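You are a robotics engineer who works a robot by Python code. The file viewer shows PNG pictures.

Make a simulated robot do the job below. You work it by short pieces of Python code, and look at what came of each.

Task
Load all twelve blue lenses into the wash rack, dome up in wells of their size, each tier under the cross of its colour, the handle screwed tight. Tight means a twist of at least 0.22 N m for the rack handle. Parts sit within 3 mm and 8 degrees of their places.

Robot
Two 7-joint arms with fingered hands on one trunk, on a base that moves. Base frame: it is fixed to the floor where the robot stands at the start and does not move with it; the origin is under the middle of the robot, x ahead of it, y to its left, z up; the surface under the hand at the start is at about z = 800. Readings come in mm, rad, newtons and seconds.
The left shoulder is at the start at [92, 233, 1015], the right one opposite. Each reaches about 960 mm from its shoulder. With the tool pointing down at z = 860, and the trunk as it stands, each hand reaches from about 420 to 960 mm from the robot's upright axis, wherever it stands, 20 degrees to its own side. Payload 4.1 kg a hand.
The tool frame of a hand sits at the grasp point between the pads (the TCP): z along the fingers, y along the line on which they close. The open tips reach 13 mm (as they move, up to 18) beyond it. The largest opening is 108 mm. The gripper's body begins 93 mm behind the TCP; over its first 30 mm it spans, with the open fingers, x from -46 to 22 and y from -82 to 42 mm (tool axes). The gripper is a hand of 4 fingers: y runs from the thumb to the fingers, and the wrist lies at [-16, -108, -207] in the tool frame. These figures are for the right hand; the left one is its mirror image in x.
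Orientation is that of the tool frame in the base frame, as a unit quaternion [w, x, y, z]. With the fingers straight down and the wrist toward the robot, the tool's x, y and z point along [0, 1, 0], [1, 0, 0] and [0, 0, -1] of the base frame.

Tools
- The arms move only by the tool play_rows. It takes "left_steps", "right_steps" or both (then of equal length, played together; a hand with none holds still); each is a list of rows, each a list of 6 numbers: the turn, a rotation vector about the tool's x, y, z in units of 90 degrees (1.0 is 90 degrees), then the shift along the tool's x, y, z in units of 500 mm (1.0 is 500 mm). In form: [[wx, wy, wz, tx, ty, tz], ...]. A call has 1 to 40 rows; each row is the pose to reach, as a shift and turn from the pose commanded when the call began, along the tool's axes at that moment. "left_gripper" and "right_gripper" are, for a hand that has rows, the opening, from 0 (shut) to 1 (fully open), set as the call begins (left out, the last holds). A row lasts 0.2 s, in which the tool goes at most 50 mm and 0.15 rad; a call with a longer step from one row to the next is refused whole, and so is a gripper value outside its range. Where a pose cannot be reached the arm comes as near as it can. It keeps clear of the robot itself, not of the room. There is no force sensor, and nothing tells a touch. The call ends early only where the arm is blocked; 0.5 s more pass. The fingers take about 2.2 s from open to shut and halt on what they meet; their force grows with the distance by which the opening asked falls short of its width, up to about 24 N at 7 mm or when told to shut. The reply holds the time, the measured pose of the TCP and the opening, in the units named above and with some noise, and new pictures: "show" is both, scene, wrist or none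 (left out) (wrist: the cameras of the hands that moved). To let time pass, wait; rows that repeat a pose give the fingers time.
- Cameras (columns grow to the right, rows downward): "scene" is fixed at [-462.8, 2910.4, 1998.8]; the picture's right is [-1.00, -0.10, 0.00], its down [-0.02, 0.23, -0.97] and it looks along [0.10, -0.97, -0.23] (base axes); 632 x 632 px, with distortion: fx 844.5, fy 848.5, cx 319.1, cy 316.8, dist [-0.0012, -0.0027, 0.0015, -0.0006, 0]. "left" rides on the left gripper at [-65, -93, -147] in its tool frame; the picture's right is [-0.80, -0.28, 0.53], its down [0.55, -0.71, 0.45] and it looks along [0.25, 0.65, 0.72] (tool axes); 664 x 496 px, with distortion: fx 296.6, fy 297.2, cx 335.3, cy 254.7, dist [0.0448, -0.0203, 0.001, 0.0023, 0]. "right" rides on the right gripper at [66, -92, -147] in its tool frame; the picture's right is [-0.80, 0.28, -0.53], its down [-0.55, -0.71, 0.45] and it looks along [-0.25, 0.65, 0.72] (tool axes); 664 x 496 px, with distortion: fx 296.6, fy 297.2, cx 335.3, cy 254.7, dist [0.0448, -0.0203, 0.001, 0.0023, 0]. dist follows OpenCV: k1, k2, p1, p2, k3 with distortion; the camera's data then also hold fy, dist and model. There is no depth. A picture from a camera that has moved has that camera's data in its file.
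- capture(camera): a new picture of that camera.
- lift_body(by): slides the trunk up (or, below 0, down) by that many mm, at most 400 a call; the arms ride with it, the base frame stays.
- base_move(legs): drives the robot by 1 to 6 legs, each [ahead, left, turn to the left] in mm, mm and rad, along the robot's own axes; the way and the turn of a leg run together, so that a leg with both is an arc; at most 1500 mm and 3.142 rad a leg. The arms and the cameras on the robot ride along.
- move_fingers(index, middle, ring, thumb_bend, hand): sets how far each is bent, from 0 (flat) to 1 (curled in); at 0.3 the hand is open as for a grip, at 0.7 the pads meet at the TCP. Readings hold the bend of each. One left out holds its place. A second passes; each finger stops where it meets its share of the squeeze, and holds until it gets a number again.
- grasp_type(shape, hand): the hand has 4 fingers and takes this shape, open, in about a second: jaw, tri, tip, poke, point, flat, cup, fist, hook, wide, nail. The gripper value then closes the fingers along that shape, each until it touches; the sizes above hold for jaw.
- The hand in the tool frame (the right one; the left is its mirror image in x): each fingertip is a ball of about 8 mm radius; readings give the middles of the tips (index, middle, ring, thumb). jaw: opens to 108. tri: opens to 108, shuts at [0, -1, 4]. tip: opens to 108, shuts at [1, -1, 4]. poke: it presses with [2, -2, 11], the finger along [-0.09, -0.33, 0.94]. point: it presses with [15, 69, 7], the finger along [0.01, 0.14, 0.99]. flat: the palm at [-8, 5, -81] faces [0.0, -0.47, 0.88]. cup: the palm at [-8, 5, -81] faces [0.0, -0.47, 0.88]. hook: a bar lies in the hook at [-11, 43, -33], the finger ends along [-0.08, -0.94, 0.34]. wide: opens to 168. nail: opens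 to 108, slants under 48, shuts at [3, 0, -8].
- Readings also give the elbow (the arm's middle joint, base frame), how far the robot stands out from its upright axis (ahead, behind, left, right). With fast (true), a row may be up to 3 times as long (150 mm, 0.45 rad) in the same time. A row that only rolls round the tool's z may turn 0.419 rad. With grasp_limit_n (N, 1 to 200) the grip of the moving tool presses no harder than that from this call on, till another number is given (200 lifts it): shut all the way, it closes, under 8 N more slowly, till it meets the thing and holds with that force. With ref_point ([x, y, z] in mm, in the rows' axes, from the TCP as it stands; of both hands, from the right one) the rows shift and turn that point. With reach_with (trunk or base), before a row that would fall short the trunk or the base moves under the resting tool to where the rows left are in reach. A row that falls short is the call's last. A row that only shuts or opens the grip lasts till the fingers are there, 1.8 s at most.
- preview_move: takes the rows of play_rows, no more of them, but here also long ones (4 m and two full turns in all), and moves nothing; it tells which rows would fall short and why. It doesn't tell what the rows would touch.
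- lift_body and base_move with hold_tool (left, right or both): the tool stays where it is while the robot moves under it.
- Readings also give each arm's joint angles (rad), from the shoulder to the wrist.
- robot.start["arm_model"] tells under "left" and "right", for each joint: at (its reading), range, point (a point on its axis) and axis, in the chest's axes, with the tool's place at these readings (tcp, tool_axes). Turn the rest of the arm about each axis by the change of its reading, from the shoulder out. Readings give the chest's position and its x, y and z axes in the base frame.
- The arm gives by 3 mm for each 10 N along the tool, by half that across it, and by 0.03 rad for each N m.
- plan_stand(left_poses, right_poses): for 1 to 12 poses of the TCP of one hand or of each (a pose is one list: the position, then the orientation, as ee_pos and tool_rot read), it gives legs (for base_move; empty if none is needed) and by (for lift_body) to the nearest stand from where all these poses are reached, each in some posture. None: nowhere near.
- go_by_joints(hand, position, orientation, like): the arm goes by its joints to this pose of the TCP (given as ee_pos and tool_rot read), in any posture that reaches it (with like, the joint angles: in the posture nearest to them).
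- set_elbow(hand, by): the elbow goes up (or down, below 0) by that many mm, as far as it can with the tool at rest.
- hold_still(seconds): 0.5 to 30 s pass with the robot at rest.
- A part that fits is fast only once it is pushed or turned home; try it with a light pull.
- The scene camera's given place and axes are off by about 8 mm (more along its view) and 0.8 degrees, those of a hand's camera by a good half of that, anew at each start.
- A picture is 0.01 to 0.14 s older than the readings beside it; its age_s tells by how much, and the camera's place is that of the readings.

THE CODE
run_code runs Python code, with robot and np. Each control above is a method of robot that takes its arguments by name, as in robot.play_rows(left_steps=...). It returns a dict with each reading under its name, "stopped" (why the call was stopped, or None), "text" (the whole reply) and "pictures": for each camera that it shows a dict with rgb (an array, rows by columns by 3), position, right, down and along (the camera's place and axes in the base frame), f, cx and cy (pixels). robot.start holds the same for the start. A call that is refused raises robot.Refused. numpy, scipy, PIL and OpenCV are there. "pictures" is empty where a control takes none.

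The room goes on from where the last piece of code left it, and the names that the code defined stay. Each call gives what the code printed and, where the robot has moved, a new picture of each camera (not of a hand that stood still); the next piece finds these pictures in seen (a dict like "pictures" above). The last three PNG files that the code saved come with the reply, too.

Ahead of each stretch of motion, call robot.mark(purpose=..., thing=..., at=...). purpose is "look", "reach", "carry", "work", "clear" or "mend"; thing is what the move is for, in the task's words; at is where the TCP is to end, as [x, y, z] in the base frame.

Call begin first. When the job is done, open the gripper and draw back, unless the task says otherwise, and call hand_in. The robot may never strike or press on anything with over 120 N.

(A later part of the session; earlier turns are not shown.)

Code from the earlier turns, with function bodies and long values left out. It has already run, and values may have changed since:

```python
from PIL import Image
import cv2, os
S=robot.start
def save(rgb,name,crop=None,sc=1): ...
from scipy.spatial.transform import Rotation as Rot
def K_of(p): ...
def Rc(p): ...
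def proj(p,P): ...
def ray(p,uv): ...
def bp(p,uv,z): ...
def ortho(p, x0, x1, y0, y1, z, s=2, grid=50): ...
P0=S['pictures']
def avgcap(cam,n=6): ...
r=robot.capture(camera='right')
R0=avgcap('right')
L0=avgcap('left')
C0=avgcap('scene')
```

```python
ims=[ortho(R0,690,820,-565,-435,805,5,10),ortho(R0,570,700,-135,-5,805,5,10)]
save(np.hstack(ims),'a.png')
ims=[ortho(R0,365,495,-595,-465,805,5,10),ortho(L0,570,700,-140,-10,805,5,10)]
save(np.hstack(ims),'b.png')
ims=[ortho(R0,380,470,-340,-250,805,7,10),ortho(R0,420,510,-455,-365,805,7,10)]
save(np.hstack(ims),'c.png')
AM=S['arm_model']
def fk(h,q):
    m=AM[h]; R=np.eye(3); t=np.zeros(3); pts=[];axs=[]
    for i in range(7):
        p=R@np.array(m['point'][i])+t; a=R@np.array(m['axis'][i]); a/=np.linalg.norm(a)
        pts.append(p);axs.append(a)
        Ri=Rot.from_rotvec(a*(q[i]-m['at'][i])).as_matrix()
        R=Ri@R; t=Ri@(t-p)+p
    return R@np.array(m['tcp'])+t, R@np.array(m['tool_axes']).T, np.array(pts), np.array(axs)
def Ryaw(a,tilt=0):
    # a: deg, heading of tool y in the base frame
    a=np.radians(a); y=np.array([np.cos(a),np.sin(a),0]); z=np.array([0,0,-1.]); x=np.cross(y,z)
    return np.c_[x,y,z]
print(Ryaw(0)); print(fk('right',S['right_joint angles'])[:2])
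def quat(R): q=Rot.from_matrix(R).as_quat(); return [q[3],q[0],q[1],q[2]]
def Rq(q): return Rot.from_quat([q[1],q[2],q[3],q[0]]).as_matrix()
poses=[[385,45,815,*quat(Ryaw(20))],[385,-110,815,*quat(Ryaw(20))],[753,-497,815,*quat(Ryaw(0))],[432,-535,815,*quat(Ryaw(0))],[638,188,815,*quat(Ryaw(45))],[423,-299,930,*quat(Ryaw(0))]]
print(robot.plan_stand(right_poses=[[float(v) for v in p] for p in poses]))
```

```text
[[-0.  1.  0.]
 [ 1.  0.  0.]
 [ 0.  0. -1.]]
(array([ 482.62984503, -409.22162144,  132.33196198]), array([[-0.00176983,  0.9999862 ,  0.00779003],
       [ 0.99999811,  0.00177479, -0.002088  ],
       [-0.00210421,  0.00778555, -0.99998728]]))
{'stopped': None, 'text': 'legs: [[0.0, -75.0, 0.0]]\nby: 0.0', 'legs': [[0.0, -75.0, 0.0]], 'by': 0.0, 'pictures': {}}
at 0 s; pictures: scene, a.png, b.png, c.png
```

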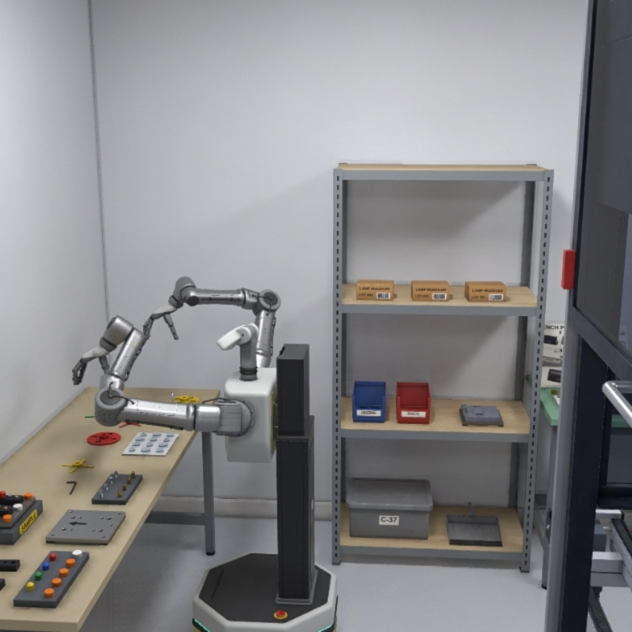

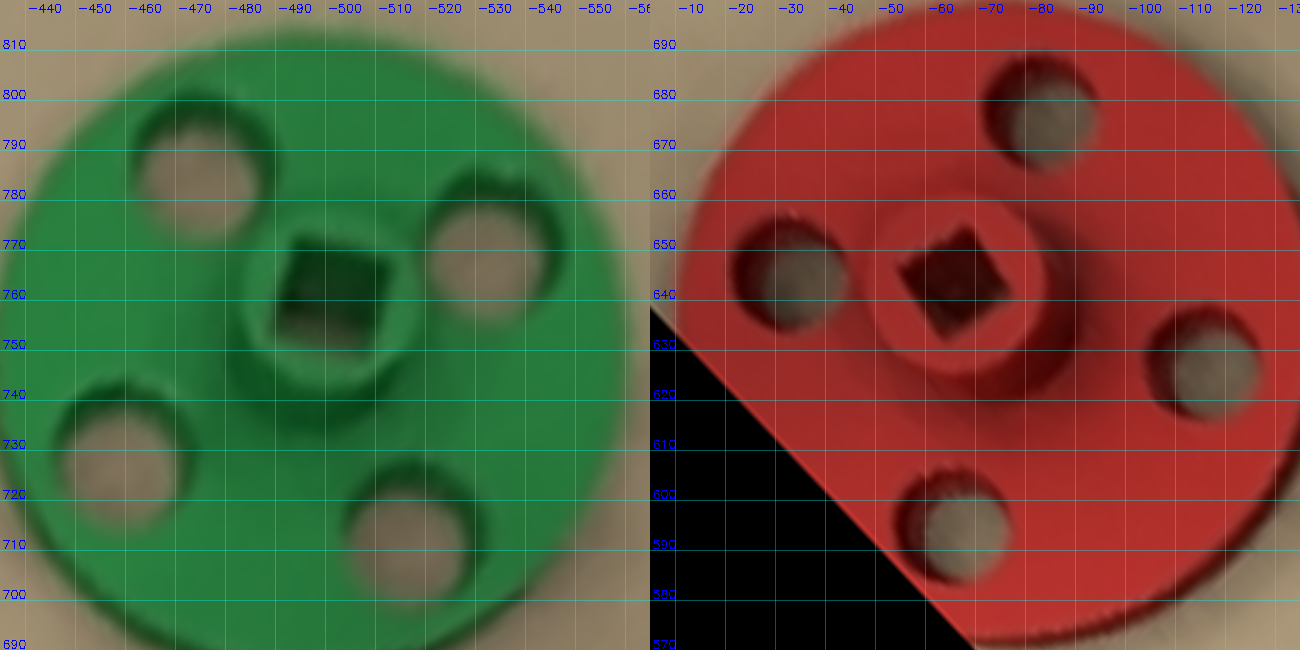

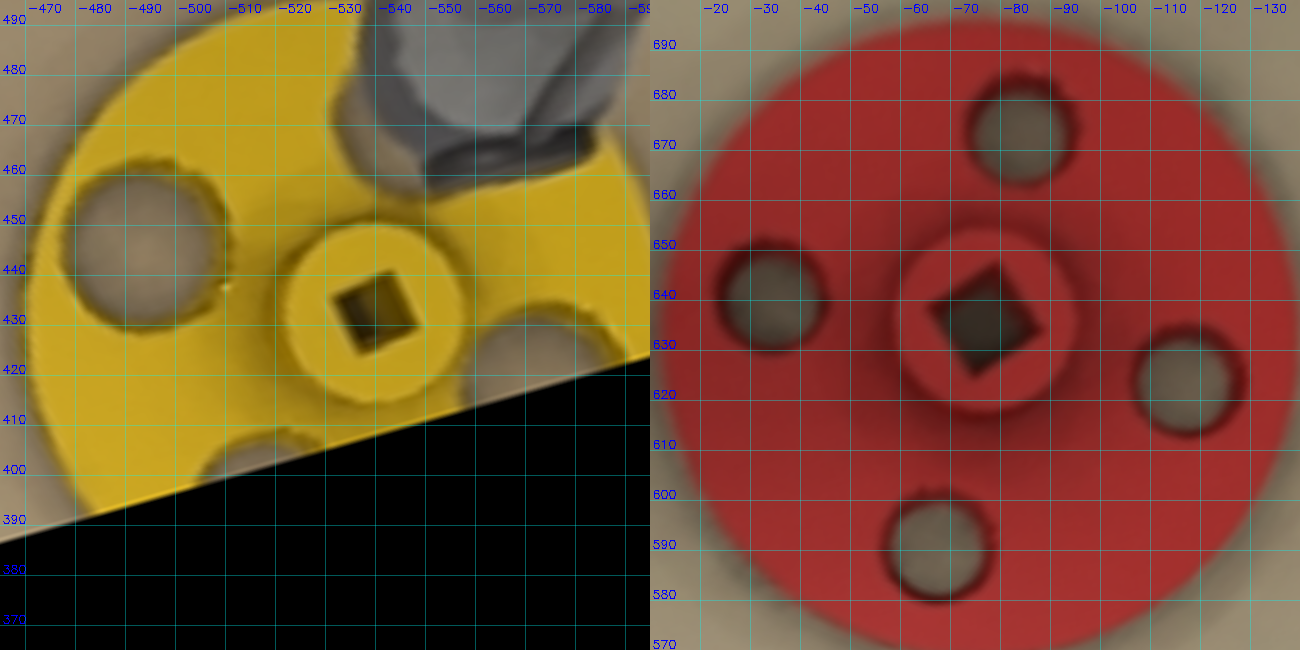

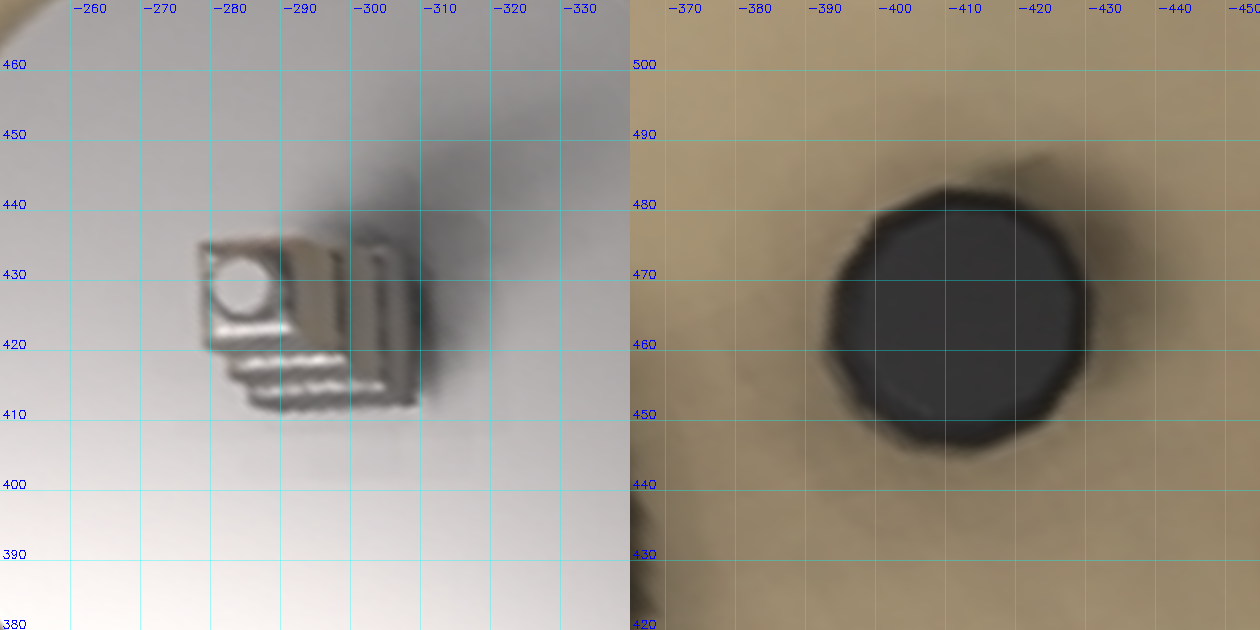

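```python
from scipy.optimize import least_squares
import time
def fkfast(h,q):
    m=AM[h]; R=np.eye(3); t=np.zeros(3); pts=np.zeros((7,3));axs=np.zeros((7,3))
    for i in range(7):
        p=R@m['P'][i]+t; a=R@m['A'][i]; pts[i]=p; axs[i]=a
        th=q[i]-m['at'][i]; Kx=np.array([[0,-a[2],a[1]],[a[2],0,-a[0]],[-a[1],a[0],0]])
        Ri=np.eye(3)+np.sin(th)*Kx+(1-np.cos(th))*Kx@Kx
        R=Ri@R; t=Ri@(t-p)+p
    return R@m['T']+t, R@m['TA'], pts, axs
for h in AM:
    m=AM[h]; m['P']=np.array(m['point']); A=np.array(m['axis']); m['A']=A/np.linalg.norm(A,axis=1,keepdims=True); m['T']=np.array(m['tcp']); m['TA']=np.array(m['tool_axes']).T; m['RG']=np.array(m['range'])
def ik(h,p,R,q0,it=60,cen=0.0):
    q=np.array(q0,float); RG=AM[h]['RG']; mid=RG.mean(1); half=(RG[:,1]-RG[:,0])/2
    for k in range(it):
        t,Rt,pts,axs=fkfast(h,q)
        E=R@Rt.T; w=cv2.Rodrigues(E)[0].ravel()
        e=np.r_[(p-t)/300,w]
        J=np.r_[np.cross(axs,t-pts).T/300,axs.T]
        Jp=J.T@np.linalg.inv(J@J.T+1e-3*np.eye(6))
        u=(q-mid)/half
        dq=Jp@e+(np.eye(7)-Jp@J)@(-0.5*u**7*(k<it-8))
        n=np.abs(dq).max(); 
        if n>0.4: dq*=0.4/n
        q=np.clip(q+dq,RG[:,0],RG[:,1])
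        if np.linalg.norm(e)<1e-3 and n<2e-3: break
    marg=np.min(np.minimum(q-RG[:,0],RG[:,1]-q))
    return q,np.linalg.norm(e),marg,pts
tg={'trayNL':[385,45,810],'trayNR':[385,-110,810],'trayF':[490,-30,810],'green':[753,-497,815],'yel':[432,-535,815],'red':[635,-75,815],'ycross':[638,188,810],'rack':[423,-299,830],'rackT':[423,-299,940]}
t0=time.time()
for base,lift in [((0,-75),0),((0,-150),150),((-80,-150),150),((-80,-150),250)]:
    print(base,lift)
    ch=np.array([base[0]+4,base[1]-2,994+lift])
    for n,p in tg.items():
        p=np.array(p)-ch; s=''
        q0,e,mg,_=ik('right',p,Ryaw(20),[0.8,1.2,0,1.6,1.2,-1,0.6],100)
        res={}
        for sg in (1,-1):
            q=q0
            for a in range(20,20+sg*170,sg*20):
                q,e,mg,pts=ik('right',p,Ryaw(a),q,25); res[a]=(e,mg)
        print('  %7s'%n,' '.join('%d:%s'%(a,'%.1f'%res[a][1] if res[a][0]<5e-3 else '---') for a in sorted(res)))
print(time.time()-t0)
```

```text
(0, -75) 0
   trayNL -140:--- -120:--- -100:--- -80:0.0 -60:0.1 -40:0.1 -20:0.2 0:0.1 20:0.1 40:0.0 60:0.1 80:0.1 100:0.2 120:0.3 140:0.5 160:0.6 180:0.5
   trayNR -140:--- -120:--- -100:0.0 -80:0.1 -60:0.1 -40:--- -20:--- 0:--- 20:--- 40:--- 60:--- 80:--- 100:--- 120:0.1 140:0.2 160:0.3 180:0.4
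    trayF -140:--- -120:--- -100:0.0 -80:0.1 -60:0.1 -40:0.2 -20:0.2 0:0.2 20:0.1 40:0.1 60:0.2 80:0.3 100:0.4 120:0.5 140:0.6 160:0.5 180:0.4
    green -140:--- -120:0.2 -100:0.4 -80:0.4 -60:0.5 -40:0.6 -20:0.7 0:0.9 20:0.9 40:0.8 60:0.6 80:0.4 100:--- 120:--- 140:--- 160:--- 180:---
      yel -140:--- -120:0.0 -100:0.1 -80:0.0 -60:--- -40:--- -20:--- 0:0.0 20:0.1 40:0.2 60:0.4 80:0.5 100:0.5 120:0.3 140:0.3 160:0.2 180:0.2
      red -140:--- -120:0.0 -100:0.2 -80:0.3 -60:0.4 -40:0.5 -20:0.5 0:0.5 20:0.5 40:0.5 60:0.6 80:0.7 100:0.8 120:0.6 140:0.4 160:0.2 180:0.1
   ycross -140:--- -120:--- -100:--- -80:--- -60:--- -40:0.1 -20:0.3 0:0.4 20:0.5 40:0.6 60:0.6 80:0.6 100:0.4 120:--- 140:--- 160:--- 180:---
     rack -140:--- -120:--- -100:--- -80:--- -60:--- -40:--- -20:--- 0:--- 20:--- 40:--- 60:--- 80:0.0 100:0.1 120:0.2 140:0.3 160:0.4 180:0.4
    rackT -140:--- -120:--- -100:0.0 -80:0.0 -60:--- -40:--- -20:--- 0:--- 20:--- 40:--- 60:--- 80:0.1 100:0.2 120:0.3 140:0.3 160:0.3 180:0.2
(0, -150) 150
   trayNL -140:--- -120:--- -100:--- -80:--- -60:--- -40:--- -20:0.2 0:0.3 20:0.4 40:0.4 60:0.4 80:0.4 100:0.5 120:0.6 140:0.6 160:0.5 180:0.4
   trayNR -140:--- -120:--- -100:--- -80:0.0 -60:--- -40:--- -20:0.1 0:0.1 20:0.1 40:0.1 60:0.1 80:0.1 100:0.2 120:0.3 140:0.4 160:0.5 180:0.6
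    trayF -140:--- -120:--- -100:--- -80:0.0 -60:--- -40:0.2 -20:0.3 0:0.4 20:0.4 40:0.4 60:0.5 80:0.5 100:0.6 120:0.7 140:0.8 160:0.6 180:0.4
    green -140:--- -120:0.3 -100:0.4 -80:0.3 -60:0.4 -40:0.5 -20:0.7 0:0.8 20:0.9 40:1.0 60:0.8 80:0.6 100:--- 120:--- 140:--- 160:--- 180:---
      yel -140:--- -120:--- -100:--- -80:0.0 -60:--- -40:--- -20:--- 0:0.0 20:0.1 40:0.1 60:0.2 80:0.4 100:0.5 120:0.5 140:0.5 160:0.4 180:0.4
      red -140:--- -120:0.0 -100:0.1 -80:0.2 -60:0.3 -40:0.4 -20:0.4 0:0.5 20:0.7 40:0.7 60:0.8 80:0.9 100:0.9 120:0.7 140:0.5 160:0.3 180:---
   ycross -140:--- -120:--- -100:--- -80:--- -60:--- -40:--- -20:--- 0:--- 20:0.1 40:0.2 60:0.2 80:0.1 100:--- 120:--- 140:--- 160:--- 180:---
     rack -140:--- -120:--- -100:--- -80:--- -60:--- -40:--- -20:--- 0:--- 20:--- 40:--- 60:--- 80:0.0 100:0.1 120:0.2 140:0.3 160:0.4 180:0.4
    rackT -140:--- -120:0.0 -100:0.1 -80:--- -60:--- -40:--- -20:--- 0:--- 20:--- 40:--- 60:--- 80:--- 100:0.1 120:0.2 140:0.3 160:0.4 180:0.4
(-80, -150) 150
   trayNL -140:--- -120:--- -100:--- -80:--- -60:0.0 -40:0.2 -20:0.4 0:0.4 20:0.5 40:0.5 60:0.6 80:0.6 100:0.7 120:0.7 140:0.6 160:0.5 180:0.4
   trayNR -140:--- -120:--- -100:--- -80:0.0 -60:--- -40:0.1 -20:0.3 0:0.2 20:0.2 40:0.2 60:0.3 80:0.3 100:0.4 120:0.5 140:0.7 160:0.6 180:0.5
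    trayF -140:--- -120:--- -100:--- -80:0.1 -60:0.2 -40:0.4 -20:0.4 0:0.5 20:0.6 40:0.6 60:0.7 80:0.7 100:0.9 120:0.8 140:0.6 160:0.4 180:0.3
    green -140:--- -120:--- -100:--- -80:0.4 -60:0.5 -40:0.6 -20:0.8 0:1.0 20:1.0 40:0.8 60:--- 80:--- 100:--- 120:--- 140:--- 160:--- 180:---
      yel -140:--- -120:--- -100:--- -80:0.2 -60:0.2 -40:0.2 -20:0.2 0:0.2 20:0.3 40:0.3 60:0.5 80:0.6 100:0.6 120:0.5 140:0.4 160:0.4 180:0.4
      red -140:--- -120:--- -100:--- -80:--- -60:0.4 -40:0.4 -20:0.5 0:0.6 20:0.7 40:0.8 60:0.8 80:0.8 100:0.6 120:--- 140:--- 160:--- 180:---
   ycross -140:--- -120:--- -100:--- -80:--- -60:--- -40:--- -20:--- 0:--- 20:--- 40:--- 60:--- 80:--- 100:--- 120:--- 140:--- 160:--- 180:---
     rack -140:--- -120:--- -100:--- -80:--- -60:0.0 -40:0.1 -20:0.1 0:0.1 20:0.1 40:0.1 60:0.2 80:0.3 100:0.4 120:0.5 140:0.6 160:0.5 180:0.5
    rackT -140:--- -120:--- -100:0.0 -80:--- -60:0.1 -40:0.0 -20:--- 0:--- 20:--- 40:0.0 60:0.1 80:0.2 100:0.3 120:0.5 140:0.5 160:0.4 180:0.4
(-80, -150) 250
   trayNL -140:--- -120:--- -100:--- -80:--- -60:0.1 -40:0.2 -20:0.2 0:0.3 20:0.5 40:0.6 60:0.6 80:0.7 100:0.7 120:0.6 140:0.5 160:0.4 180:0.3
   trayNR -140:--- -120:--- -100:--- -80:--- -60:--- -40:0.1 -20:0.2 0:0.3 20:0.5 40:0.4 60:0.4 80:0.5 100:0.5 120:0.7 140:0.8 160:0.7 180:0.5
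    trayF -140:--- -120:--- -100:--- -80:0.1 -60:0.2 -40:0.2 -20:0.3 0:0.5 20:0.6 40:0.7 60:0.8 80:0.8 100:0.8 120:0.7 140:0.5 160:0.4 180:---
    green -140:--- -120:--- -100:--- -80:--- -60:0.4 -40:0.7 -20:0.9 0:0.9 20:0.8 40:--- 60:--- 80:--- 100:--- 120:--- 140:--- 160:--- 180:---
      yel -140:0.0 -120:0.1 -100:0.2 -80:0.3 -60:0.2 -40:0.4 -20:0.4 0:0.4 20:0.4 40:0.5 60:0.6 80:0.7 100:0.7 120:0.6 140:0.5 160:0.5 180:0.4
      red -140:--- -120:--- -100:--- -80:--- -60:0.2 -40:0.4 -20:0.5 0:0.5 20:0.6 40:0.7 60:0.7 80:0.7 100:0.3 120:--- 140:--- 160:--- 180:---
   ycross -140:--- -120:--- -100:--- -80:--- -60:--- -40:--- -20:--- 0:--- 20:--- 40:--- 60:--- 80:--- 100:--- 120:--- 140:--- 160:--- 180:---
     rack -140:--- -120:--- -100:--- -80:0.0 -60:0.1 -40:0.2 -20:0.2 0:0.3 20:0.3 40:0.3 60:0.3 80:0.4 100:0.5 120:0.6 140:0.7 160:0.6 180:0.5
    rackT -140:--- -120:--- -100:--- -80:--- -60:0.0 -40:0.1 -20:0.1 0:0.0 20:0.1 40:0.1 60:0.2 80:0.2 100:0.4 120:0.5 140:0.6 160:0.5 180:0.4
6.1908183097839355
at 0 s; pictures: none, as the robot has not moved
```

```python
for base,lift in [((-110,-30),100),((-110,-30),180),((-130,-60),120),((-100,0),150),((-130,-60),40)]:
    print(base,lift)
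    ch=np.array([base[0]+4,base[1]-2,994+lift])
    for n,p in tg.items():
        p=np.array(p)-ch; s=''
        q0,e,mg,_=ik('right',p,Ryaw(20),[0.8,1.2,0,1.6,1.2,-1,0.6],100)
        res={}
        for sg in (1,-1):
            q=q0
            for a in range(20,20+sg*150,sg*20):
                q,e,mg,pts=ik('right',p,Ryaw(a),q,25); res[a]=(e,mg)
        print('  %7s'%n,' '.join('%d:%s'%(a,'%.1f'%res[a][1] if res[a][0]<5e-3 else '---') for a in sorted(res)), np.round(q0,1))
```

```text
(-110, -30) 100
   trayNL -120:--- -100:--- -80:0.1 -60:--- -40:0.1 -20:0.4 0:0.3 20:0.3 40:0.3 60:0.3 80:0.4 100:0.5 120:0.6 140:0.7 160:0.5 [ 1.4  0.5 -1.6  2.2  0.6 -1.4  1.8]
   trayNR -120:--- -100:0.0 -80:--- -60:--- -40:0.1 -20:0.1 0:0.1 20:0.1 40:0.1 60:0.1 80:0.2 100:0.3 120:0.5 140:0.6 160:0.5 [ 1.1  0.9 -1.5  2.5  0.5 -1.4  1.5]
    trayF -120:--- -100:0.0 -80:0.1 -60:0.2 -40:0.4 -20:0.4 0:0.5 20:0.4 40:0.5 60:0.5 80:0.6 100:0.8 120:0.7 140:0.5 160:0.4 [ 1.2  0.7 -1.4  2.1  0.6 -1.3  1.4]
    green -120:--- -100:--- -80:--- -60:--- -40:--- -20:--- 0:--- 20:--- 40:--- 60:--- 80:--- 100:--- 120:--- 140:--- 160:--- [ 1.2  0.7 -0.9  0.4  1.6 -1.  -0.5]
      yel -120:0.1 -100:0.3 -80:0.3 -60:0.4 -40:0.4 -20:0.4 0:0.4 20:0.5 40:0.6 60:0.7 80:0.6 100:0.4 120:0.3 140:0.3 160:0.2 [ 0.   1.3 -0.   2.   1.3 -1.1  0.1]
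      red -120:--- -100:0.2 -80:0.4 -60:0.4 -40:0.5 -20:0.5 0:0.7 20:0.9 40:1.0 60:1.1 80:0.9 100:0.7 120:--- 140:--- 160:--- [ 1.1  0.6 -1.1  1.6  0.8 -1.2  0.9]
   ycross -120:--- -100:--- -80:--- -60:--- -40:--- -20:--- 0:0.3 20:0.4 40:0.5 60:0.4 80:--- 100:--- 120:--- 140:--- 160:--- [ 1.5  0.  -1.4  0.9  0.9 -1.   1.1]
     rack -120:--- -100:--- -80:0.0 -60:0.1 -40:0.1 -20:0.1 0:0.1 20:0.1 40:0.2 60:0.3 80:0.4 100:0.5 120:0.6 140:0.5 160:0.4 [ 0.5  1.2 -0.6  2.4  0.8 -1.2  0.8]
    rackT -120:--- -100:--- -80:0.1 -60:0.1 -40:0.0 -20:--- 0:0.0 20:0.1 40:0.1 60:0.3 80:0.4 100:0.5 120:0.4 140:0.4 160:0.3 [ 0.7  1.4 -0.6  2.4  1.1 -1.3  0.9]
(-110, -30) 180
   trayNL -120:--- -100:--- -80:--- -60:--- -40:0.2 -20:0.3 0:0.4 20:0.4 40:0.4 60:0.4 80:0.5 100:0.6 120:0.7 140:0.8 160:0.6 [ 1.1  0.5 -1.6  2.1  0.4 -1.5  1.6]
   trayNR -120:--- -100:--- -80:--- -60:--- -40:0.2 -20:0.2 0:0.2 20:0.2 40:0.2 60:0.3 80:0.3 100:0.4 120:0.6 140:0.7 160:0.6 [ 0.8  0.8 -1.3  2.3  0.3 -1.4  1.3]
    trayF -120:--- -100:--- -80:0.0 -60:0.2 -40:0.3 -20:0.4 0:0.5 20:0.6 40:0.6 60:0.6 80:0.7 100:0.9 120:0.8 140:0.6 160:0.4 [ 1.   0.6 -1.3  1.9  0.5 -1.3  1.3]
    green -120:--- -100:--- -80:--- -60:--- -40:0.5 -20:0.6 0:0.4 20:--- 40:--- 60:--- 80:--- 100:--- 120:--- 140:--- 160:--- [ 1.3  0.5 -0.8  0.   1.7 -0.9 -0.9]
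      yel -120:0.1 -100:0.3 -80:0.3 -60:0.4 -40:0.5 -20:0.5 0:0.5 20:0.6 40:0.7 60:0.8 80:0.6 100:0.5 120:0.4 140:0.3 160:0.3 [ 0.   1.2 -0.1  1.9  1.1 -1.   0. ]
      red -120:--- -100:--- -80:0.3 -60:0.3 -40:0.3 -20:0.5 0:0.7 20:0.9 40:0.9 60:0.9 80:0.9 100:0.7 120:--- 140:--- 160:--- [ 0.9  0.5 -1.   1.5  0.6 -1.1  0.8]
   ycross -120:--- -100:--- -80:--- -60:--- -40:--- -20:--- 0:0.2 20:0.3 40:0.4 60:0.2 80:--- 100:--- 120:--- 140:--- 160:--- [ 1.4 -0.1 -1.5  0.7  0.9 -0.9  1. ]
     rack -120:--- -100:--- -80:0.1 -60:0.2 -40:0.2 -20:0.2 0:0.2 20:0.2 40:0.3 60:0.4 80:0.5 100:0.6 120:0.6 140:0.5 160:0.4 [ 0.3  1.1 -0.6  2.3  0.6 -1.2  0.7]
    rackT -120:--- -100:--- -80:0.1 -60:0.1 -40:0.0 -20:0.0 0:0.0 20:0.1 40:0.2 60:0.3 80:0.4 100:0.5 120:0.5 140:0.4 160:0.4 [ 0.5  1.3 -0.6  2.4  0.9 -1.2  0.9]
(-130, -60) 120
   trayNL -120:--- -100:--- -80:0.1 -60:0.0 -40:0.2 -20:0.4 0:0.4 20:0.4 40:0.4 60:0.4 80:0.5 100:0.6 120:0.8 140:0.7 160:0.5 [ 1.3  0.4 -1.6  2.1  0.6 -1.4  1.7]
   trayNR -120:--- -100:0.0 -80:--- -60:--- -40:0.3 -20:0.2 0:0.2 20:0.2 40:0.2 60:0.2 80:0.3 100:0.4 120:0.6 140:0.7 160:0.5 [ 1.1  0.8 -1.4  2.3  0.5 -1.4  1.5]
    trayF -120:--- -100:0.1 -80:0.1 -60:0.3 -40:0.4 -20:0.4 0:0.5 20:0.6 40:0.6 60:0.6 80:0.8 100:0.9 120:0.7 140:0.5 160:0.3 [ 1.2  0.6 -1.4  1.9  0.6 -1.3  1.3]
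    green -120:--- -100:--- -80:--- -60:--- -40:0.5 -20:0.7 0:0.5 20:--- 40:--- 60:--- 80:--- 100:--- 120:--- 140:--- 160:--- [ 1.3  0.6 -0.9  0.3  1.6 -0.9 -0.6]
      yel -120:0.0 -100:0.3 -80:0.3 -60:0.4 -40:0.4 -20:0.4 0:0.4 20:0.5 40:0.6 60:0.8 80:0.6 100:0.5 120:0.4 140:0.3 160:0.2 [ 0.1  1.2 -0.1  2.   1.2 -1.   0.2]
      red -120:--- -100:--- -80:0.3 -60:0.4 -40:0.4 -20:0.5 0:0.7 20:0.9 40:0.9 60:0.9 80:0.8 100:0.5 120:--- 140:--- 160:--- [ 1.1  0.5 -1.1  1.4  0.7 -1.2  0.8]
   ycross -120:--- -100:--- -80:--- -60:--- -40:--- -20:--- 0:--- 20:--- 40:--- 60:--- 80:--- 100:--- 120:--- 140:--- 160:--- [ 1.6 -0.3 -1.8  0.4  1.5 -0.8  0.8]
     rack -120:--- -100:--- -80:0.0 -60:0.2 -40:0.2 -20:0.1 0:0.2 20:0.2 40:0.2 60:0.3 80:0.5 100:0.6 120:0.6 140:0.5 160:0.4 [ 0.6  1.1 -0.8  2.3  0.7 -1.2  0.9]
    rackT -120:--- -100:--- -80:0.1 -60:0.2 -40:0.1 -20:0.1 0:0.1 20:0.1 40:0.2 60:0.3 80:0.4 100:0.6 120:0.5 140:0.4 160:0.3 [ 0.8  1.3 -0.8  2.4  1.  -1.3  1. ]
(-100, 0) 150
   trayNL -120:--- -100:--- -80:0.0 -60:--- -40:0.1 -20:0.3 0:0.3 20:0.3 40:0.3 60:0.3 80:0.4 100:0.5 120:0.6 140:0.7 160:0.6 [ 1.2  0.6 -1.6  2.2  0.4 -1.5  1.7]
   trayNR -120:--- -100:--- -80:--- -60:--- -40:0.1 -20:0.1 0:0.1 20:0.1 40:0.1 60:0.2 80:0.2 100:0.3 120:0.5 140:0.6 160:0.6 [ 0.8  0.9 -1.3  2.4  0.3 -1.4  1.4]
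    trayF -120:--- -100:0.0 -80:--- -60:0.2 -40:0.3 -20:0.4 0:0.5 20:0.4 40:0.5 60:0.5 80:0.6 100:0.8 120:0.8 140:0.6 160:0.4 [ 1.   0.7 -1.3  2.1  0.5 -1.3  1.3]
    green -120:--- -100:--- -80:--- -60:--- -40:--- -20:--- 0:0.1 20:--- 40:--- 60:--- 80:--- 100:--- 120:--- 140:--- 160:--- [ 1.1  0.8 -0.9  0.6  1.6 -0.9 -0.5]
      yel -120:0.1 -100:0.3 -80:0.4 -60:0.4 -40:0.4 -20:0.5 0:0.5 20:0.6 40:0.7 60:0.7 80:0.6 100:0.4 120:0.3 140:0.3 160:0.3 [-0.   1.2 -0.   1.9  1.2 -1.  -0. ]
      red -120:--- -100:0.3 -80:0.4 -60:0.4 -40:0.4 -20:0.5 0:0.7 20:0.9 40:0.9 60:1.1 80:0.9 100:0.7 120:0.3 140:--- 160:--- [ 1.   0.6 -1.   1.6  0.7 -1.1  0.8]
   ycross -120:--- -100:--- -80:--- -60:--- -40:--- -20:0.2 0:0.4 20:0.5 40:0.5 60:0.5 80:0.3 100:--- 120:--- 140:--- 160:--- [ 1.3  0.1 -1.4  1.   0.8 -1.   1.1]
     rack -120:--- -100:--- -80:0.1 -60:0.2 -40:0.1 -20:0.1 0:0.1 20:0.2 40:0.2 60:0.3 80:0.5 100:0.6 120:0.6 140:0.5 160:0.4 [ 0.3  1.1 -0.5  2.3  0.7 -1.2  0.7]
    rackT -120:--- -100:--- -80:0.1 -60:0.1 -40:0.0 -20:--- 0:0.0 20:0.1 40:0.2 60:0.3 80:0.4 100:0.5 120:0.5 140:0.4 160:0.3 [ 0.5  1.3 -0.5  2.4  1.  -1.2  0.8]
(-130, -60) 40
   trayNL -120:--- -100:0.0 -80:0.1 -60:0.2 -40:0.2 -20:0.5 0:0.4 20:0.3 40:0.3 60:0.4 80:0.4 100:0.6 120:0.7 140:0.6 160:0.5 [ 1.6  0.5 -1.6  2.2  0.8 -1.4  1.8]
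   trayNR -120:--- -100:0.0 -80:0.1 -60:0.0 -40:0.2 -20:0.1 0:0.1 20:0.1 40:0.1 60:0.2 80:0.3 100:0.4 120:0.5 140:0.6 160:0.5 [ 1.3  0.9 -1.5  2.4  0.7 -1.4  1.6]
    trayF -120:--- -100:0.1 -80:0.2 -60:0.3 -40:0.5 -20:0.5 0:0.5 20:0.5 40:0.5 60:0.6 80:0.7 100:0.9 120:0.6 140:0.4 160:0.3 [ 1.4  0.7 -1.4  2.   0.8 -1.3  1.4]
    green -120:--- -100:--- -80:--- -60:--- -40:0.7 -20:0.8 0:0.7 20:--- 40:--- 60:--- 80:--- 100:--- 120:--- 140:--- 160:--- [ 1.4  0.6 -0.9  0.2  1.6 -1.  -0.6]
      yel -120:0.1 -100:0.3 -80:0.3 -60:0.3 -40:0.3 -20:0.3 0:0.4 20:0.5 40:0.6 60:0.7 80:0.5 100:0.4 120:0.3 140:0.2 160:0.2 [ 0.2  1.4 -0.1  2.   1.3 -1.1  0.2]
      red -120:--- -100:--- -80:0.3 -60:0.4 -40:0.5 -20:0.6 0:0.7 20:0.8 40:1.0 60:1.0 80:0.8 100:0.6 120:--- 140:--- 160:--- [ 1.3  0.6 -1.2  1.5  0.9 -1.2  0.9]
   ycross -120:--- -100:--- -80:--- -60:--- -40:--- -20:--- 0:--- 20:0.3 40:0.3 60:--- 80:--- 100:--- 120:--- 140:--- 160:--- [ 1.7 -0.1 -1.5  0.6  1.2 -0.9  0.9]
     rack -120:--- -100:--- -80:0.1 -60:0.2 -40:0.1 -20:0.1 0:0.1 20:0.1 40:0.2 60:0.3 80:0.4 100:0.6 120:0.5 140:0.4 160:0.3 [ 0.8  1.3 -0.8  2.4  0.9 -1.3  1. ]
    rackT -120:0.0 -100:0.1 -80:0.2 -60:0.2 -40:0.1 -20:0.1 0:0.1 20:0.1 40:0.2 60:0.3 80:0.5 100:0.5 120:0.4 140:0.3 160:0.2 [ 1.1  1.4 -0.8  2.4  1.3 -1.3  1. ]
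at 0 s; pictures: none, as the robot has not moved
```

```python
print('shelf feet',bp(C0,[337,563],0),bp(C0,[526,571],0),'table leg',bp(C0,[210,553],0),'wall foot',bp(C0,[280,522],0))
from scipy.spatial.transform import Slerp
ST=dict(S); CMD={}; LOG=[]
def meas(h,r=None):
    r=r or ST
    return np.array(r[h+'_ee_pos'],float), Rq(r[h+'_tool_rot'])
def upd(r,resync=False):
    for k,v in r.items():
        if k!='pictures': ST[k]=v
    if resync:
        for h in ('left','right'): CMD[h]=meas(h)
    if r.get('stopped'): print('STOPPED:',r['stopped'])
    return r
upd(S,True)
def yaw_of(R): return np.degrees(np.arctan2(R[1,1],R[0,1]))
def rv(R): return Rot.from_matrix(R).as_rotvec()
def status(h='right'):
    p,R=meas(h); pc,Rc_=CMD[h]
    print(h,'t',ST['time_s'],'pos',np.round(p,1),'yaw %.1f'%yaw_of(R),'z-axis',np.round(R[:,2],3),'meas-cmd',np.round(p-pc,1),np.round(rv(R@Rc_.T),3),'grip',ST[h+'_grip_width'],'q',np.round(ST[h+'_joint angles'],2))
def path(p0,R0_,wps,vmax=40,wmax=0.13,acc=14,rnd=40,vend=3,n=None):
    """wps: list of (p,R); rounded polyline, sampled at one pose per row"""
    Ps=[np.array(p0,float)]+[np.array(w[0],float) for w in wps]; Rs=[R0_]+[w[1] for w in wps]
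    X=[np.r_[P,rv(R@R0_.T)*vmax/wmax] for P,R in zip(Ps,Rs)]
    D=[X[0]]
    for i in range(1,len(X)-1):
        a,b,c=X[i-1],X[i],X[i+1]; la=np.linalg.norm(b-a); lc=np.linalg.norm(c-b)
        if la<1e-6 or lc<1e-6: D.append(b); continue
        r1=min(rnd,la*(.5 if i>1 else .6)); r2=min(rnd,lc*(.5 if i<len(X)-2 else .6))
        s=b+(a-b)/la*r1; e=b+(c-b)/lc*r2
        for t in np.linspace(0,1,15): D.append((1-t)**2*s+2*t*(1-t)*b+t*t*e)
    D.append(X[-1]); D=np.array(D); d=np.diff(D,axis=0)
    seg=np.maximum(np.linalg.norm(d[:,:3],axis=1),np.linalg.norm(d[:,3:],axis=1))+1e-9
    s=np.r_[0,np.cumsum(seg)]; L=s[-1]
    ss=np.linspace(0,L,600); v=np.minimum(vmax,np.minimum(np.sqrt(vend**2+2*acc*ss),np.sqrt(vend**2+2*acc*.6*(L-ss))))
    tt=np.r_[0,np.cumsum(np.diff(ss)/(.5*(v[1:]+v[:-1])))]
    N=n or max(1,int(np.ceil(tt[-1]))); si=np.interp(np.linspace(0,tt[-1],N+1)[1:],tt,ss)
    Y=np.stack([np.interp(si,s,D[:,k]) for k in range(6)],1)
    return [(y[:3],Rot.from_rotvec(y[3:]*wmax/vmax).as_matrix()@R0_) for y in Y]
def rows_of(p0,R0_,poses):
    return [[float(v) for v in np.r_[rv(R0_.T@R)/(np.pi/2),R0_.T@(p-p0)/500]] for p,R in poses]
def play(plans,grip=None,ref='meas',preview=False,**kw):
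    """plans: {hand: list of poses}; poses are relative to the measured pose (ref='meas') or to the commanded"""
    a={}; N=max(len(v) for v in plans.values()); rows={}
    for h,poses in plans.items():
        p0,R0_=meas(h) if ref=='meas' else CMD[h]
        poses=list(poses)+[poses[-1]]*(N-len(poses)); rows[h]=rows_of(p0,R0_,poses); a[h+'_steps']=rows[h]
    if preview: return robot.preview_move(**a)['text']
    for h,g in (grip or {}).items(): a[h+'_gripper']=float(g)
    r=robot.play_rows(**a,**kw); upd(r)
    for h in plans:
        pc,Rc_=CMD[h]; w=np.array(rows[h][-1])
        CMD[h]=(pc+Rc_@w[3:]*500, Rc_@Rot.from_rotvec(w[:3]*np.pi/2).as_matrix())
        if r.get('stopped'): CMD[h]=meas(h)
    LOG.append(r); return r
def go(h,wps,grip=None,ref='meas',preview=False,extra=0,pk={},**kw):
    p0,R0_=meas(h) if ref=='meas' else CMD[h]
    poses=path(p0,R0_,wps,**pk); poses+= [poses[-1]]*extra
    return play({h:poses},None if grip is None else {h:grip},ref,preview,**kw)
V={'right':[],'left':[]}
def snap(h,tag,n=4):
    p=avgcap(h,n); p['tool']=meas(h); p['tag']=tag; p['tips']=np.array(ST[h+'_fingertips']); p['hand']=h; V[h].append(p); return p
snap('right','start');snap('left','start')
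p,R=meas('right'); print(R.T@(R0['position']-p), Rc(R0)@R)
p,R=meas('left'); print(R.T@(L0['position']-p), Rc(L0)@R)
print(np.abs(robot.capture(camera='right')['pictures']['right']['rgb'].astype(float)-R0['rgb']).mean())
```

```text
shelf feet [-195.99181647 -652.5248757     0.        ] [-1.06149042e+03 -6.65685971e+02 -2.27373675e-13] table leg [ 4.12751726e+02 -6.86665275e+02 -2.27373675e-13] wall foot [ 1.26632147e+02 -1.03380591e+03 -2.27373675e-13]
[  66.20960129  -92.20960129 -148.07622404] [[-0.79744715  0.28274715 -0.53302892]
 [-0.5496341  -0.7047659   0.44842032]
 [-0.24891579  0.65061579  0.71752911]]
[ -67.9         -93.31518616 -146.63661218] [[-0.7976     -0.28099109  0.53379702]
 [ 0.5486     -0.7059355   0.44799878]
 [ 0.251       0.65013135  0.71716375]]
0.7788381347972535
at 0 s; pictures: none, as the robot has not moved
```

```python
robot.mark(purpose='reach',thing='blue lenses and wash rack (take the working stand)',at=[400,-570,1250])
upd(robot.lift_body(by=130),True); status('right');status('left')
snap('right','lift');snap('left','lift')
upd(robot.base_move(legs=[[-90,-160,0]]),True); status('right');status('left'); print(ST['text'])
snap('right','base');snap('left','base')
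for h in V:
    for p in V[h]:
        t,R=p['tool']; print(h,p['tag'],np.round(R.T@(p['position']-t),1))
save(ortho(V['left'][-1],330,560,-170,110,806,4,50),'a.png')
```

```text
right t 2.1 pos [ 490.3 -413.4 1249. ] yaw 0.0 z-axis [-0.001  0.001 -1.   ] meas-cmd [0. 0. 0.] [0. 0. 0.] grip 107.8 q [ 0.3   2.24  0.22  2.02  2.04 -1.16  0.63]
left t 2.1 pos [ 623.3   18.3 1193.2] yaw 0.0 z-axis [-0.003  0.    -1.   ] meas-cmd [0. 0. 0.] [0. 0. 0.] grip 107.6 q [ 1.59  0.6  -0.74  1.87  1.13 -2.02  1.35]
right t 4.2 pos [ 398.9 -572.1 1249.9] yaw -0.5 z-axis [-0.004  0.001 -1.   ] meas-cmd [0. 0. 0.] [0. 0. 0.] grip 107.8 q [ 0.3   2.24  0.22  2.02  2.04 -1.16  0.63]
left t 4.2 pos [ 534.4 -141.1 1191.7] yaw -0.5 z-axis [-0.003  0.003 -1.   ] meas-cmd [0. 0. 0.] [0. 0. 0.] grip 107.6 q [ 1.59  0.6  -0.74  1.87  1.13 -2.02  1.35]
time_s: 4.2
left_ee_pos: [534.4, -141.1, 1191.7]
left_tool_rot: [-0.002, 0.71, 0.704, 0.0]
left_grip_width: 107.6
left_shape: jaw
left_bend: [0.3, 0.3, 0.3, 0.3]
left_fingertips: [[-8.5, 61.5, 3.9], [9.7, 61.9, 4.2], [28.2, 61.5, 0.0], [7.8, -61.6, 2.1]]
left_joint angles: [1.593, 0.6, -0.744, 1.866, 1.134, -2.018, 1.349]
left_elbow: [377.9, 152.2, 1203.0]
right_ee_pos: [398.9, -572.1, 1249.9]
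right_tool_rot: [-0.002, 0.71, 0.704, -0.001]
right_grip_width: 107.8
right_shape: jaw
right_bend: [0.3, 0.3, 0.3, 0.3]
right_fingertips: [[8.2, 60.9, 3.3], [-11.1, 61.6, 4.1], [-28.1, 62.0, 0.5], [-6.7, -61.7, 1.9]]
right_joint angles: [0.295, 2.244, 0.222, 2.023, 2.042, -1.157, 0.63]
right_elbow: [-31.6, -688.1, 1370.5]
trunk travel left (down, up): [-630.0, 310.0]
robot x, y, heading: [-87.4, -154.1, -0.009]
stands out: [705.0, 289.0, 382.0, 621.0]
chest position: [-84.2, -155.3, 1123.1]
chest axes: [[1.0, -0.0086, -0.0034], [0.0086, 1.0, 0.0013], [0.0034, -0.0013, 1.0]]
right start [  66.2  -92.2 -148.1]
right lift [  64.9  -91.4 -147.2]
right base [  66.2  -92.7 -147.4]
left start [ -67.9  -93.3 -146.6]
left lift [ -67.1  -92.8 -146. ]
left base [ -65.5  -92.7 -147.5]
at 4 s; pictures: scene, right, left, a.png
```

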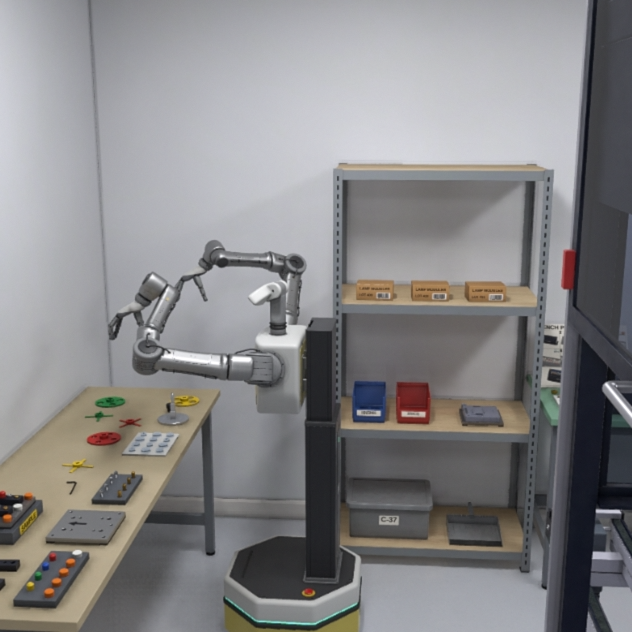

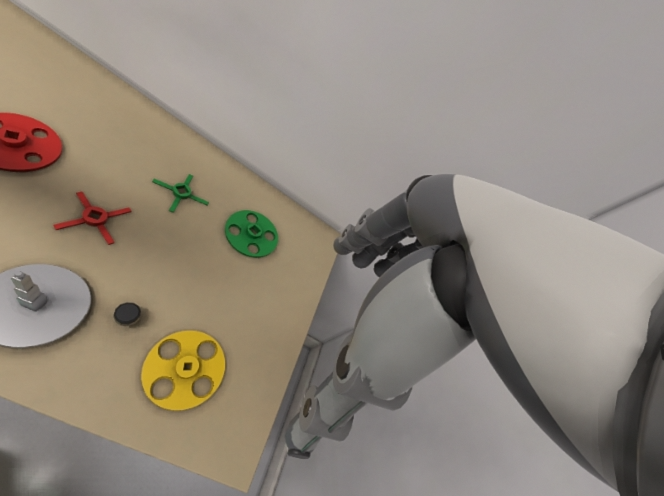

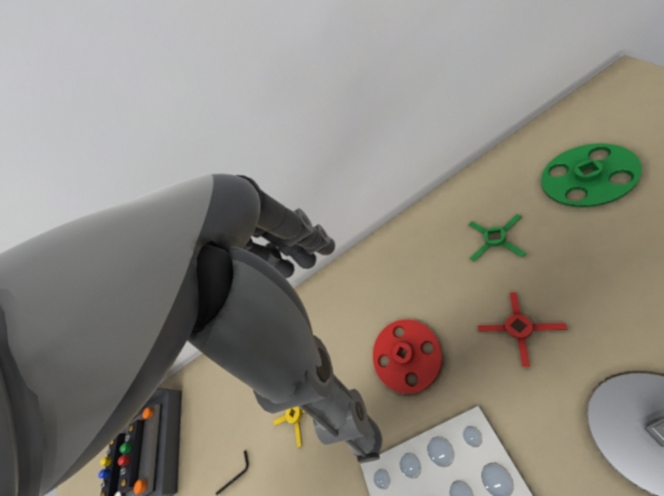

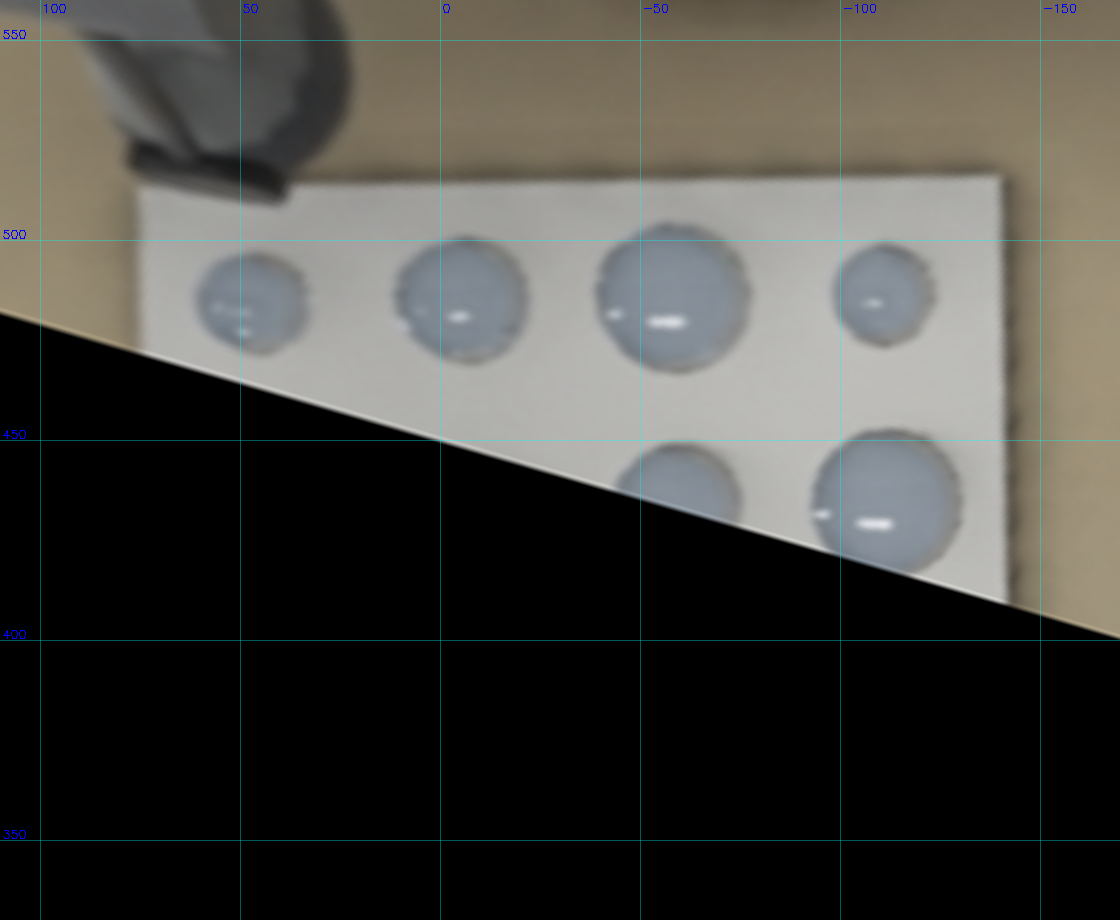

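```python
pl=path(*meas('left'),[([490,290,1050],Ryaw(-45))])
pr=path(*meas('right'),[([450,-420,1000],Ryaw(15))],n=len(pl))
print(len(pl),play({'left':pl,'right':pr},preview=True))
robot.mark(purpose='reach',thing='blue lenses (left hand makes room)',at=[450,-420,1000])
play({'left':pl,'right':pr}); status('right');status('left')
snap('right','way1');snap('left','park')
save(V['right'][-1]['rgb'],'a.png',None,2)
save(V['left'][-1]['rgb'],'b.png',None,2)
```

```text
15 every row is in reach
left fingertips at the last pose, as now bent (base frame): [[526.0, 241.0, 1047.0], [540.0, 254.0, 1047.0], [553.0, 267.0, 1051.0], [451.0, 339.0, 1049.0]]
right fingertips at the last pose, as now bent (base frame): [[506.0, -394.0, 997.0], [512.0, -412.0, 997.0], [516.0, -430.0, 1001.0], [392.0, -441.0, 999.0]]
right t 8.3 pos [ 450.1 -419.4 1001.7] yaw 15.0 z-axis [ 0.004 -0.001 -1.   ] meas-cmd [0.1 0.6 1.7] [-0.001 -0.004 -0.001] grip 107.8 q [-0.64  2.4   0.52  2.35  1.09 -0.52  1.35]
left t 8.3 pos [ 489.6  288.8 1052. ] yaw -45.2 z-axis [ 0.004 -0.005 -1.   ] meas-cmd [-0.4 -1.2  2. ] [-0.005 -0.004 -0.003] grip 107.6 q [ 0.76  1.64 -0.44  1.86  1.96 -1.18 -0.3 ]
at 8 s; pictures: scene, right, left, a.png, b.png
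```

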